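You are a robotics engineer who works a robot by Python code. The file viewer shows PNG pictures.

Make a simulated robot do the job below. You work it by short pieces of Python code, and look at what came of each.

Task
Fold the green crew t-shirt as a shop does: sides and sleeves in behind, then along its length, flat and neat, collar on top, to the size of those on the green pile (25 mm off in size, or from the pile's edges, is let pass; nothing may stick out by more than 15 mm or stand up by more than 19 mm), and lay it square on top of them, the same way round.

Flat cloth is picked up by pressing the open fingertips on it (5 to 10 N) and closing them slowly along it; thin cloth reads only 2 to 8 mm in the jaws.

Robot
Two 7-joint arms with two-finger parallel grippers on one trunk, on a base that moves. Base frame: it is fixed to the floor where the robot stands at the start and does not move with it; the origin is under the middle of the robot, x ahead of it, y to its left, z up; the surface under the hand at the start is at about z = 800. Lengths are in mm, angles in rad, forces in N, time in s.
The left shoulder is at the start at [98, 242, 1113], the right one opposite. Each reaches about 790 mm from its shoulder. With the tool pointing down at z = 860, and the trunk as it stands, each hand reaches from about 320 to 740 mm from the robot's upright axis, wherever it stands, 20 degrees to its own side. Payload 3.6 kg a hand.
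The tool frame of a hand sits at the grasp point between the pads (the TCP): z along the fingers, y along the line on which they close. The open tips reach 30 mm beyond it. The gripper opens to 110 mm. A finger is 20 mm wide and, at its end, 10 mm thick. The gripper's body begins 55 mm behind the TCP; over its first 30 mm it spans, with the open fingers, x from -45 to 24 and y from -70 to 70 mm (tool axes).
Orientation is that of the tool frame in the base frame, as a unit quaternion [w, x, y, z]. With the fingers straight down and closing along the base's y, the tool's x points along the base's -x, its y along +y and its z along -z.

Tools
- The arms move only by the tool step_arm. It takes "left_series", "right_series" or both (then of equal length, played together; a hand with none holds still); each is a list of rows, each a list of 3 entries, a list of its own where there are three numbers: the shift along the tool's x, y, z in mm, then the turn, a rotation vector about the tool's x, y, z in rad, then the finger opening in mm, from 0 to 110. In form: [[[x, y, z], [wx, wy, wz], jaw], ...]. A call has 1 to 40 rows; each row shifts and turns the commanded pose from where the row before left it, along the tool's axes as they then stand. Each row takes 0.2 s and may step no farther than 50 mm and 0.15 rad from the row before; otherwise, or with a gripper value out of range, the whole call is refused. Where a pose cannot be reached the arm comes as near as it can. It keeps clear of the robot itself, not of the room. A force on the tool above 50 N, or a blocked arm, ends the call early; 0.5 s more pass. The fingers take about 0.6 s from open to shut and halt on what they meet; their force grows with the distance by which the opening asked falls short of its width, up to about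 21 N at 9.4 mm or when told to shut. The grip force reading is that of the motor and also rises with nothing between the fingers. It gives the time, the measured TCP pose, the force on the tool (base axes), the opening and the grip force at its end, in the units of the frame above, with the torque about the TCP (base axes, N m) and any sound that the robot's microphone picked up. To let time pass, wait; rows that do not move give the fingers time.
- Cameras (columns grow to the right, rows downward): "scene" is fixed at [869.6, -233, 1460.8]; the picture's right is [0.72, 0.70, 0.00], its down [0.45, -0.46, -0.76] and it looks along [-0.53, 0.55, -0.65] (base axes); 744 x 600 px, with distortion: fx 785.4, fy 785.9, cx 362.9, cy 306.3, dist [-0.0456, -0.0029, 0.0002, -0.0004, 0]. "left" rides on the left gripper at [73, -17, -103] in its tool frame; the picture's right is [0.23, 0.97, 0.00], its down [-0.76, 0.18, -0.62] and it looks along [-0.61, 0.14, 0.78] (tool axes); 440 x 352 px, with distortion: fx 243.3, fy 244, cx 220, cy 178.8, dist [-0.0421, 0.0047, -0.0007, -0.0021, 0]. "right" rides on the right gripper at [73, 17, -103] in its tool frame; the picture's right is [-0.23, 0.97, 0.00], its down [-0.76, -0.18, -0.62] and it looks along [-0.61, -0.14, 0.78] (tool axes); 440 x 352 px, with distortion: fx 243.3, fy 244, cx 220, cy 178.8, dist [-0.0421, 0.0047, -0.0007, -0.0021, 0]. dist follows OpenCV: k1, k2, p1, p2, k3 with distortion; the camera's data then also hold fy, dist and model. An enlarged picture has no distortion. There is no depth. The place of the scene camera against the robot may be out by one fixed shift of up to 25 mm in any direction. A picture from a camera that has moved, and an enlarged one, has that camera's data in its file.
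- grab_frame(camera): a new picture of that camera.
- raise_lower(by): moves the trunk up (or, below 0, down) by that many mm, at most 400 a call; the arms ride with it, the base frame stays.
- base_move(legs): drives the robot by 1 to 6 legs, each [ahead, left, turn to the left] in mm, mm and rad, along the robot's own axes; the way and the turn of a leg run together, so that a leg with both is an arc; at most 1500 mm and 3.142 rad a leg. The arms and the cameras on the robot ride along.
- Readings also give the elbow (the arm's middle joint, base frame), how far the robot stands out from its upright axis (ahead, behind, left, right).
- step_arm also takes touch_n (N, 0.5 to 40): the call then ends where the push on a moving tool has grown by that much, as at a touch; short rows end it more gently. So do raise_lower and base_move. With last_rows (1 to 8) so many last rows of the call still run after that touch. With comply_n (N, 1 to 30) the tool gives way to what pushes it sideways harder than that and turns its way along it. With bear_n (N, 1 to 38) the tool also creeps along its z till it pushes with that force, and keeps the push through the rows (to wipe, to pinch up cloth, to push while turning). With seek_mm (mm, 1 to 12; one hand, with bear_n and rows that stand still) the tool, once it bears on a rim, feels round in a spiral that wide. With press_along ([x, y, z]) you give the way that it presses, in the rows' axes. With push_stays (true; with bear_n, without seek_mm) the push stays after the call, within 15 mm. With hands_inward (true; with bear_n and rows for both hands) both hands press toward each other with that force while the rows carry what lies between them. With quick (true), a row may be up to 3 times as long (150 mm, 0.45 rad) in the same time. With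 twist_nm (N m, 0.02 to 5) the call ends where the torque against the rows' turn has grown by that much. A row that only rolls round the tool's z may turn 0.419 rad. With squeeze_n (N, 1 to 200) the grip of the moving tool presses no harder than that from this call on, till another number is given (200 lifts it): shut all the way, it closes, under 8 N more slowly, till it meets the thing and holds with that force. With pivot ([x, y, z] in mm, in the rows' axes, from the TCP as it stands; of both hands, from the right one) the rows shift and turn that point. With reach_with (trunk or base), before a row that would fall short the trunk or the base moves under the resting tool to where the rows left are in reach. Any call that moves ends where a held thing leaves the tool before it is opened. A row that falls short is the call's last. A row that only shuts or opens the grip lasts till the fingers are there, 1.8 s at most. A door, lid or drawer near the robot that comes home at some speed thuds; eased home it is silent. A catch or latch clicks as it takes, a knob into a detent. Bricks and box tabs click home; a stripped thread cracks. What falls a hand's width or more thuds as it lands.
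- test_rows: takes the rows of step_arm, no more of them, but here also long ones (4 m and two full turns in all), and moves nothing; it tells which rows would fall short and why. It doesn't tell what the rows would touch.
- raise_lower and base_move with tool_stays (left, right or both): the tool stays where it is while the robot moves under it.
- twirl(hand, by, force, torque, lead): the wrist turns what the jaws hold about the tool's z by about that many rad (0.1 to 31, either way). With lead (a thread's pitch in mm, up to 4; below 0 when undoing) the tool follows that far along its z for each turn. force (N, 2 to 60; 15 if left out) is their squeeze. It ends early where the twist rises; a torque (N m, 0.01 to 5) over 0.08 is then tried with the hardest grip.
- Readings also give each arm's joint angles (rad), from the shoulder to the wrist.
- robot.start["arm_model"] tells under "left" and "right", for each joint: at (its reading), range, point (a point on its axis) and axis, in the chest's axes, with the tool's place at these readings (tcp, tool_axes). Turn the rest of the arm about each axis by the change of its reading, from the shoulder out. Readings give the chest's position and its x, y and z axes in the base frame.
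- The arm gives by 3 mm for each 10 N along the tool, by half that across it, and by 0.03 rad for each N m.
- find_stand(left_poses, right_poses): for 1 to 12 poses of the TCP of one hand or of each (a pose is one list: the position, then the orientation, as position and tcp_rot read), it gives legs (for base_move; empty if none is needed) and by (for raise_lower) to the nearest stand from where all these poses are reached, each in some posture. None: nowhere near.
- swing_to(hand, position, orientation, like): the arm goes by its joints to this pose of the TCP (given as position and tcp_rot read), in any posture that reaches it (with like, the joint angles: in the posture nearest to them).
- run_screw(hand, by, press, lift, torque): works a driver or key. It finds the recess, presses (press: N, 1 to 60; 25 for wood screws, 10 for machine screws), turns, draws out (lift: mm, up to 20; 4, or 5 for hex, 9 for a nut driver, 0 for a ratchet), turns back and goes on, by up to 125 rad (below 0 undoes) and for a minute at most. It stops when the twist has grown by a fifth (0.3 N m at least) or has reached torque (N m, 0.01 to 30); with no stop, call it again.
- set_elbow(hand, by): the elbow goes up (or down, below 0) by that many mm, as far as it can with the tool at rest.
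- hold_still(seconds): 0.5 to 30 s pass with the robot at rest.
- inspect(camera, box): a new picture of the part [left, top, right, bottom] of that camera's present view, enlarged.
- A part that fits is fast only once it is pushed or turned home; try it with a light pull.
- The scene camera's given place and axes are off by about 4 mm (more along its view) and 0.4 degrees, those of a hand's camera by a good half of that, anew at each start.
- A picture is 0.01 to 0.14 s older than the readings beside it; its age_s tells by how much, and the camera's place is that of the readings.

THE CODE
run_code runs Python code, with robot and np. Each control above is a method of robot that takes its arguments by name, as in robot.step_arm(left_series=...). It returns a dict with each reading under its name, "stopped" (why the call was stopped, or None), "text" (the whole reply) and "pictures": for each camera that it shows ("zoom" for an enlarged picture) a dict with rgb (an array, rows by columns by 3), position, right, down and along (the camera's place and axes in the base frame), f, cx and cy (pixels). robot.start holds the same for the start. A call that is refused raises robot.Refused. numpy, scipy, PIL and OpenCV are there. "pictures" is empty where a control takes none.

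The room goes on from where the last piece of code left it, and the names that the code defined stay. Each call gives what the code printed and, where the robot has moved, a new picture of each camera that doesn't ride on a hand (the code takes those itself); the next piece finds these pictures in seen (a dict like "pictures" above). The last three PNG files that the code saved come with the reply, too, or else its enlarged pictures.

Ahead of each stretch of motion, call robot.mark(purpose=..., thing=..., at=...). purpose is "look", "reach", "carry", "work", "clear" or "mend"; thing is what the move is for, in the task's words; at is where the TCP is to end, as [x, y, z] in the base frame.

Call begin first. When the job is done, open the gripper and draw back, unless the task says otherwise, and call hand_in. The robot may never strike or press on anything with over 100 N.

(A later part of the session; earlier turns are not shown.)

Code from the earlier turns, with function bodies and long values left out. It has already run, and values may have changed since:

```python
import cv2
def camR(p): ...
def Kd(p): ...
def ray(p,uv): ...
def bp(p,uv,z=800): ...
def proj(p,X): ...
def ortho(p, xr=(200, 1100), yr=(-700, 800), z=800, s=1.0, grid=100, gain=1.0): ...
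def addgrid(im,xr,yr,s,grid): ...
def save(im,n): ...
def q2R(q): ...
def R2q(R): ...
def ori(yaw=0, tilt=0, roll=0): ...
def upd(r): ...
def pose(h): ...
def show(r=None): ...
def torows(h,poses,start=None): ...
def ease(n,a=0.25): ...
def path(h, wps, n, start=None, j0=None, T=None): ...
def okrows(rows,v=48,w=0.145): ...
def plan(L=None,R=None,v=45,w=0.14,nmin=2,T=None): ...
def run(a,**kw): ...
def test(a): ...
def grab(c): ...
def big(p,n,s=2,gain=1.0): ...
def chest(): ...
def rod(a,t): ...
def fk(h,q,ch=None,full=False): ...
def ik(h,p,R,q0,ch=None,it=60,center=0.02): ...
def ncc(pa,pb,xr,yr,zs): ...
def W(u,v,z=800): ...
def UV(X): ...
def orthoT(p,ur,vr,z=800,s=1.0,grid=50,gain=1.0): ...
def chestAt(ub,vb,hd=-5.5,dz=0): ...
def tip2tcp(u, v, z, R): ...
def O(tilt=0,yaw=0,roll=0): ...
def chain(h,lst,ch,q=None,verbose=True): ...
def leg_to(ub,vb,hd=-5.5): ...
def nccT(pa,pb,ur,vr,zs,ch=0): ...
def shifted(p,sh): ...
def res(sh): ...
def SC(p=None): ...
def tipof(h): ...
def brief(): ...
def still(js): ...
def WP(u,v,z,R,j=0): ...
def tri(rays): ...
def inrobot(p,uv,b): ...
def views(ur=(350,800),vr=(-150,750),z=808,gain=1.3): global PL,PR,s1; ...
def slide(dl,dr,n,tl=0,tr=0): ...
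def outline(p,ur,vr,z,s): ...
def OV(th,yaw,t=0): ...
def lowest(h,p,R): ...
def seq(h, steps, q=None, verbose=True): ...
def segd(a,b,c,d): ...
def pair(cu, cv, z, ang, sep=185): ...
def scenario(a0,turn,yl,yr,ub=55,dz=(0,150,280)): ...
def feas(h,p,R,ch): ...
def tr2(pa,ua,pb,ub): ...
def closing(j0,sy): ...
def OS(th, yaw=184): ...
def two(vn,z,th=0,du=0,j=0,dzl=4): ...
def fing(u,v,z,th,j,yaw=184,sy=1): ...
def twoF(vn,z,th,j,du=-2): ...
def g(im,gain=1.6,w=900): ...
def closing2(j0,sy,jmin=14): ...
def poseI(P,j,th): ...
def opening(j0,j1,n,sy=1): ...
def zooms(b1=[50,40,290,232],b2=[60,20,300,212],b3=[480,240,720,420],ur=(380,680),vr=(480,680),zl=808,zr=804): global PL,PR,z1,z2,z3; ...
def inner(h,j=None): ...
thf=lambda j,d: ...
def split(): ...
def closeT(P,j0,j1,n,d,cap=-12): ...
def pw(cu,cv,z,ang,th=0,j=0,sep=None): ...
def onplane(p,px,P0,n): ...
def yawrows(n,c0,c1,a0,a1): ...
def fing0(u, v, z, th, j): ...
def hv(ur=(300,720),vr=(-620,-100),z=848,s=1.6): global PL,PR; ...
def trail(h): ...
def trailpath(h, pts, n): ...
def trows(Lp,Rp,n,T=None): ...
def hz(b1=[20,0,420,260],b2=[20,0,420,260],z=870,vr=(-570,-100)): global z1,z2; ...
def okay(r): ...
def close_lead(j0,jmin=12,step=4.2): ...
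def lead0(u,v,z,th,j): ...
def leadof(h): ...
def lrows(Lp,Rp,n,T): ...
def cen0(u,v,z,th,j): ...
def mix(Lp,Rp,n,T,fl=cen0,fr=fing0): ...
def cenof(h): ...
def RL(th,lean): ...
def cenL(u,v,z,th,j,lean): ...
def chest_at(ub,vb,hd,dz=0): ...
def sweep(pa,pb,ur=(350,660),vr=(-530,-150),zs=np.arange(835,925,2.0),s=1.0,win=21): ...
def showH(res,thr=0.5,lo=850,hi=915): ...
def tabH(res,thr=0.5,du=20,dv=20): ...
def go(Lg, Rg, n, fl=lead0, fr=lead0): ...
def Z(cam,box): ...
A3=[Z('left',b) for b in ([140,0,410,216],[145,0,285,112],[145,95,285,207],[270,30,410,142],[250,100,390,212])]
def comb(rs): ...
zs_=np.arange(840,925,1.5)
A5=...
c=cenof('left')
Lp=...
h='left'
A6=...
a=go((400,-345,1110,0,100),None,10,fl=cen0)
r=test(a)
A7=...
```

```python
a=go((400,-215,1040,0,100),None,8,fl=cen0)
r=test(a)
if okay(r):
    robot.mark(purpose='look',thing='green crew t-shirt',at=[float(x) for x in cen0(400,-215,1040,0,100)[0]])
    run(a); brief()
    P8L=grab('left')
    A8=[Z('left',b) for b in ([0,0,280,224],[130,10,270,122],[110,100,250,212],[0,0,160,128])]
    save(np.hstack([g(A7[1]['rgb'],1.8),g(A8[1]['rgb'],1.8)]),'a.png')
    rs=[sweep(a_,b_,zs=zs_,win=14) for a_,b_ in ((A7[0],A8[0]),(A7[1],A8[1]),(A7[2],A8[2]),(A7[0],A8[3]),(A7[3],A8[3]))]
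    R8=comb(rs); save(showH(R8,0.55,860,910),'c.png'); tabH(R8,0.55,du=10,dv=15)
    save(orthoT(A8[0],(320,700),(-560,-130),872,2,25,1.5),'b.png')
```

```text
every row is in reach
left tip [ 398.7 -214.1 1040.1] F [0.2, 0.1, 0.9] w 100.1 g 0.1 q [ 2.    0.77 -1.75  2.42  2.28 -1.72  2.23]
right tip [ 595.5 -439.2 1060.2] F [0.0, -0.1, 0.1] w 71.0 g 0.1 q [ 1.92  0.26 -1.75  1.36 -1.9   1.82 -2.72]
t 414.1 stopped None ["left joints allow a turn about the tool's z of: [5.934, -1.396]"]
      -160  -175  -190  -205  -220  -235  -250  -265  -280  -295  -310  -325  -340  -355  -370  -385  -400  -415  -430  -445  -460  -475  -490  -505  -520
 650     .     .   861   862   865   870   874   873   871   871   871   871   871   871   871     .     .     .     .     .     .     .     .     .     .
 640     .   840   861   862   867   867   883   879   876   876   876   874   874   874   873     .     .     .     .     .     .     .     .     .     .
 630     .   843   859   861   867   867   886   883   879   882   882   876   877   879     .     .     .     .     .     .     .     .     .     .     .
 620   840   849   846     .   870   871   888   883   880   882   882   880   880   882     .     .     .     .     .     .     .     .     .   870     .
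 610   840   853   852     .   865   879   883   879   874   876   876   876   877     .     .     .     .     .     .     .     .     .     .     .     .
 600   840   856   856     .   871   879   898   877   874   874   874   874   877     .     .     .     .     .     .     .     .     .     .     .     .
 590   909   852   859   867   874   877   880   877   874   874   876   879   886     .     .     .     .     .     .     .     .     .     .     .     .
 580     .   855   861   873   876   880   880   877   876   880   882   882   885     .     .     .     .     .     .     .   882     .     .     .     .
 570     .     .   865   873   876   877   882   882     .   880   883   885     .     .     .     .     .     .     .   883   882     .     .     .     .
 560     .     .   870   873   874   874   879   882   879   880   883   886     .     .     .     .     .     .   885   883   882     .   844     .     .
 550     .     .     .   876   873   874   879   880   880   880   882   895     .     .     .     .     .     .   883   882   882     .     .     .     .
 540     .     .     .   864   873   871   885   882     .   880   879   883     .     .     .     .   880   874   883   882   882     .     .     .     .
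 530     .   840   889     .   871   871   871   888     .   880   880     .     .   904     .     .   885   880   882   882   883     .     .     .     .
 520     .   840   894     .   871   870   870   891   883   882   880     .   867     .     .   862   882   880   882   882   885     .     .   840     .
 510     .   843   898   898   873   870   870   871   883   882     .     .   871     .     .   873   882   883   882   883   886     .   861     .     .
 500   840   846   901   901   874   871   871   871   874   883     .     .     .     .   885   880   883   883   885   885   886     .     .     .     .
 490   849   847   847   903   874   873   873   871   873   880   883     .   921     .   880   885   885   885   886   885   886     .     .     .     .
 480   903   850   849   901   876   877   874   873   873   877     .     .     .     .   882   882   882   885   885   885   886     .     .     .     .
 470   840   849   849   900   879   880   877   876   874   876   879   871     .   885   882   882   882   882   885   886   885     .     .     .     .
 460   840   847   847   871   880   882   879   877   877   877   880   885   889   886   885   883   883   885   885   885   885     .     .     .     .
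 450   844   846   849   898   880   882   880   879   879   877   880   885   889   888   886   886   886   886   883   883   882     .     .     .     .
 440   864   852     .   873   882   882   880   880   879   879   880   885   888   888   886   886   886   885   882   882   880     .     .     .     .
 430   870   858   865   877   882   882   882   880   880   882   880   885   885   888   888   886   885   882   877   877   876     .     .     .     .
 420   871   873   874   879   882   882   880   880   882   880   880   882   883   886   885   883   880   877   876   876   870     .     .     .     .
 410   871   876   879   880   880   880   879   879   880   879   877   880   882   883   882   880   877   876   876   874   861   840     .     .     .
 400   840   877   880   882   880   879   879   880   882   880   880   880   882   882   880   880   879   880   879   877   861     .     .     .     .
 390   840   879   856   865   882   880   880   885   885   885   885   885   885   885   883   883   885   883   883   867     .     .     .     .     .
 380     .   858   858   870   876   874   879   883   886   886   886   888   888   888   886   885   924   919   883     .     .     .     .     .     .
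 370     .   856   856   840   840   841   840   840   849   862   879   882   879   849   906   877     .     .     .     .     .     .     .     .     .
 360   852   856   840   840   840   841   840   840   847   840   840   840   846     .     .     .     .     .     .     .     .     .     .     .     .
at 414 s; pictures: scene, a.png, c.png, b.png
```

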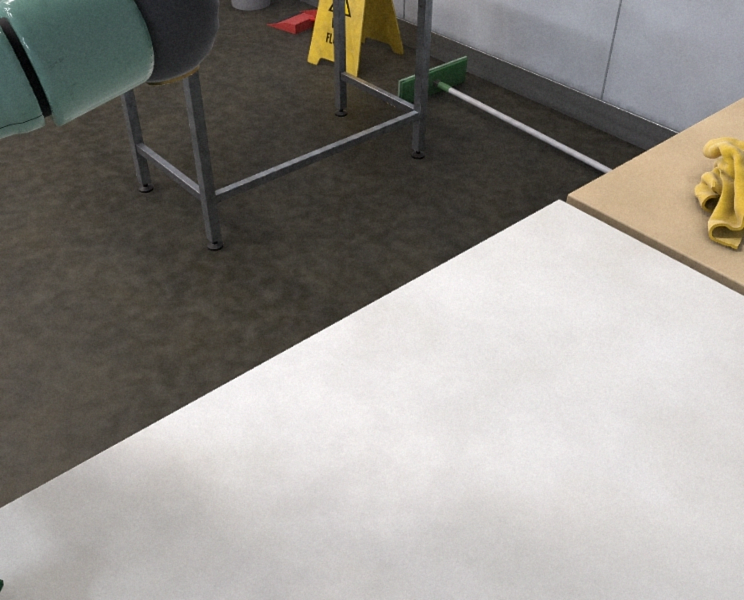

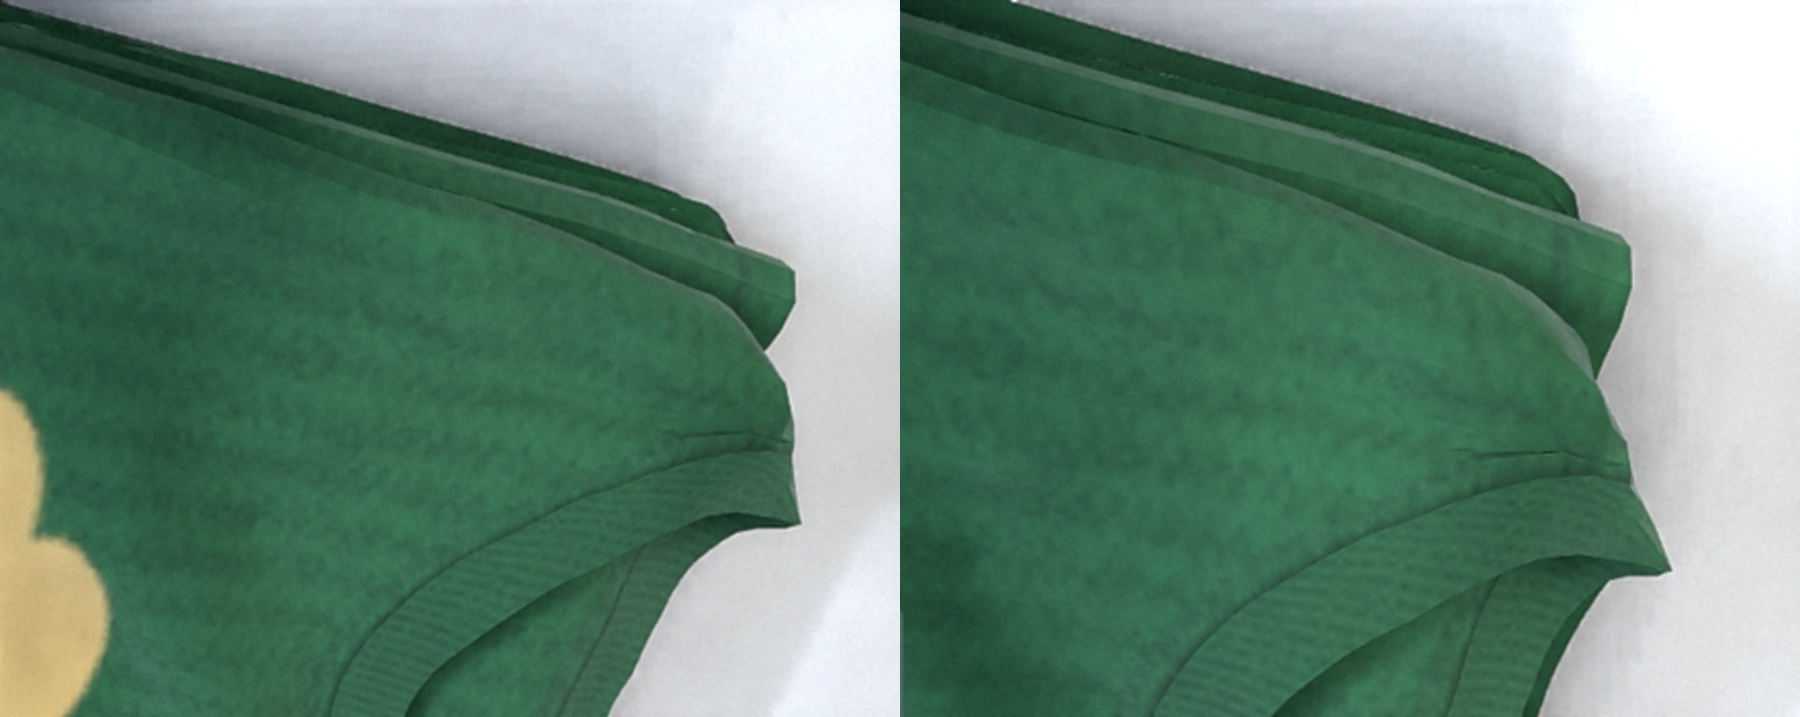

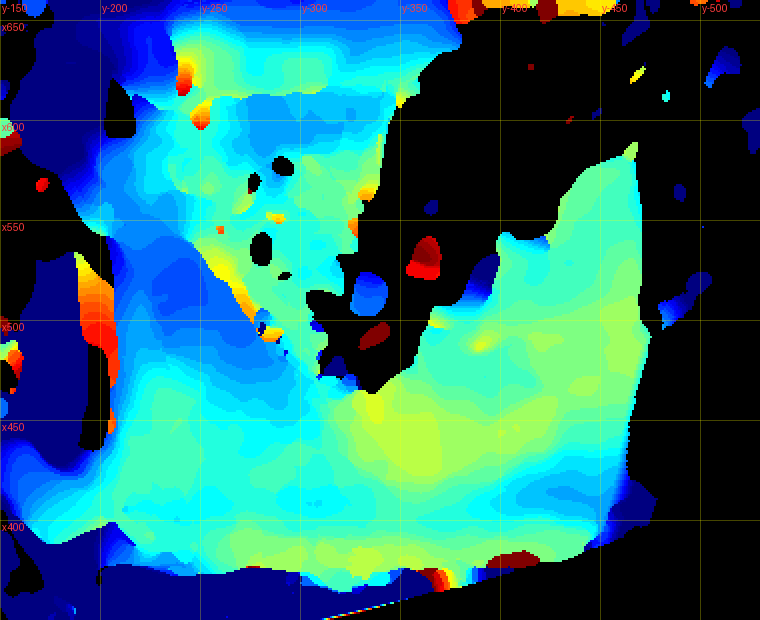

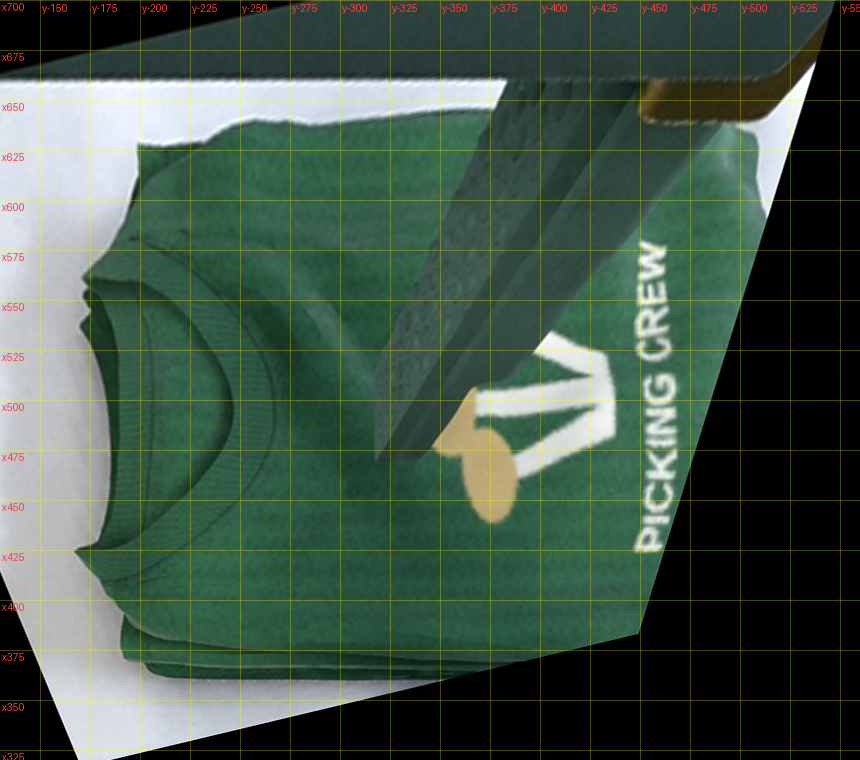

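Request:
hand_in()

```text
Handed in.
```

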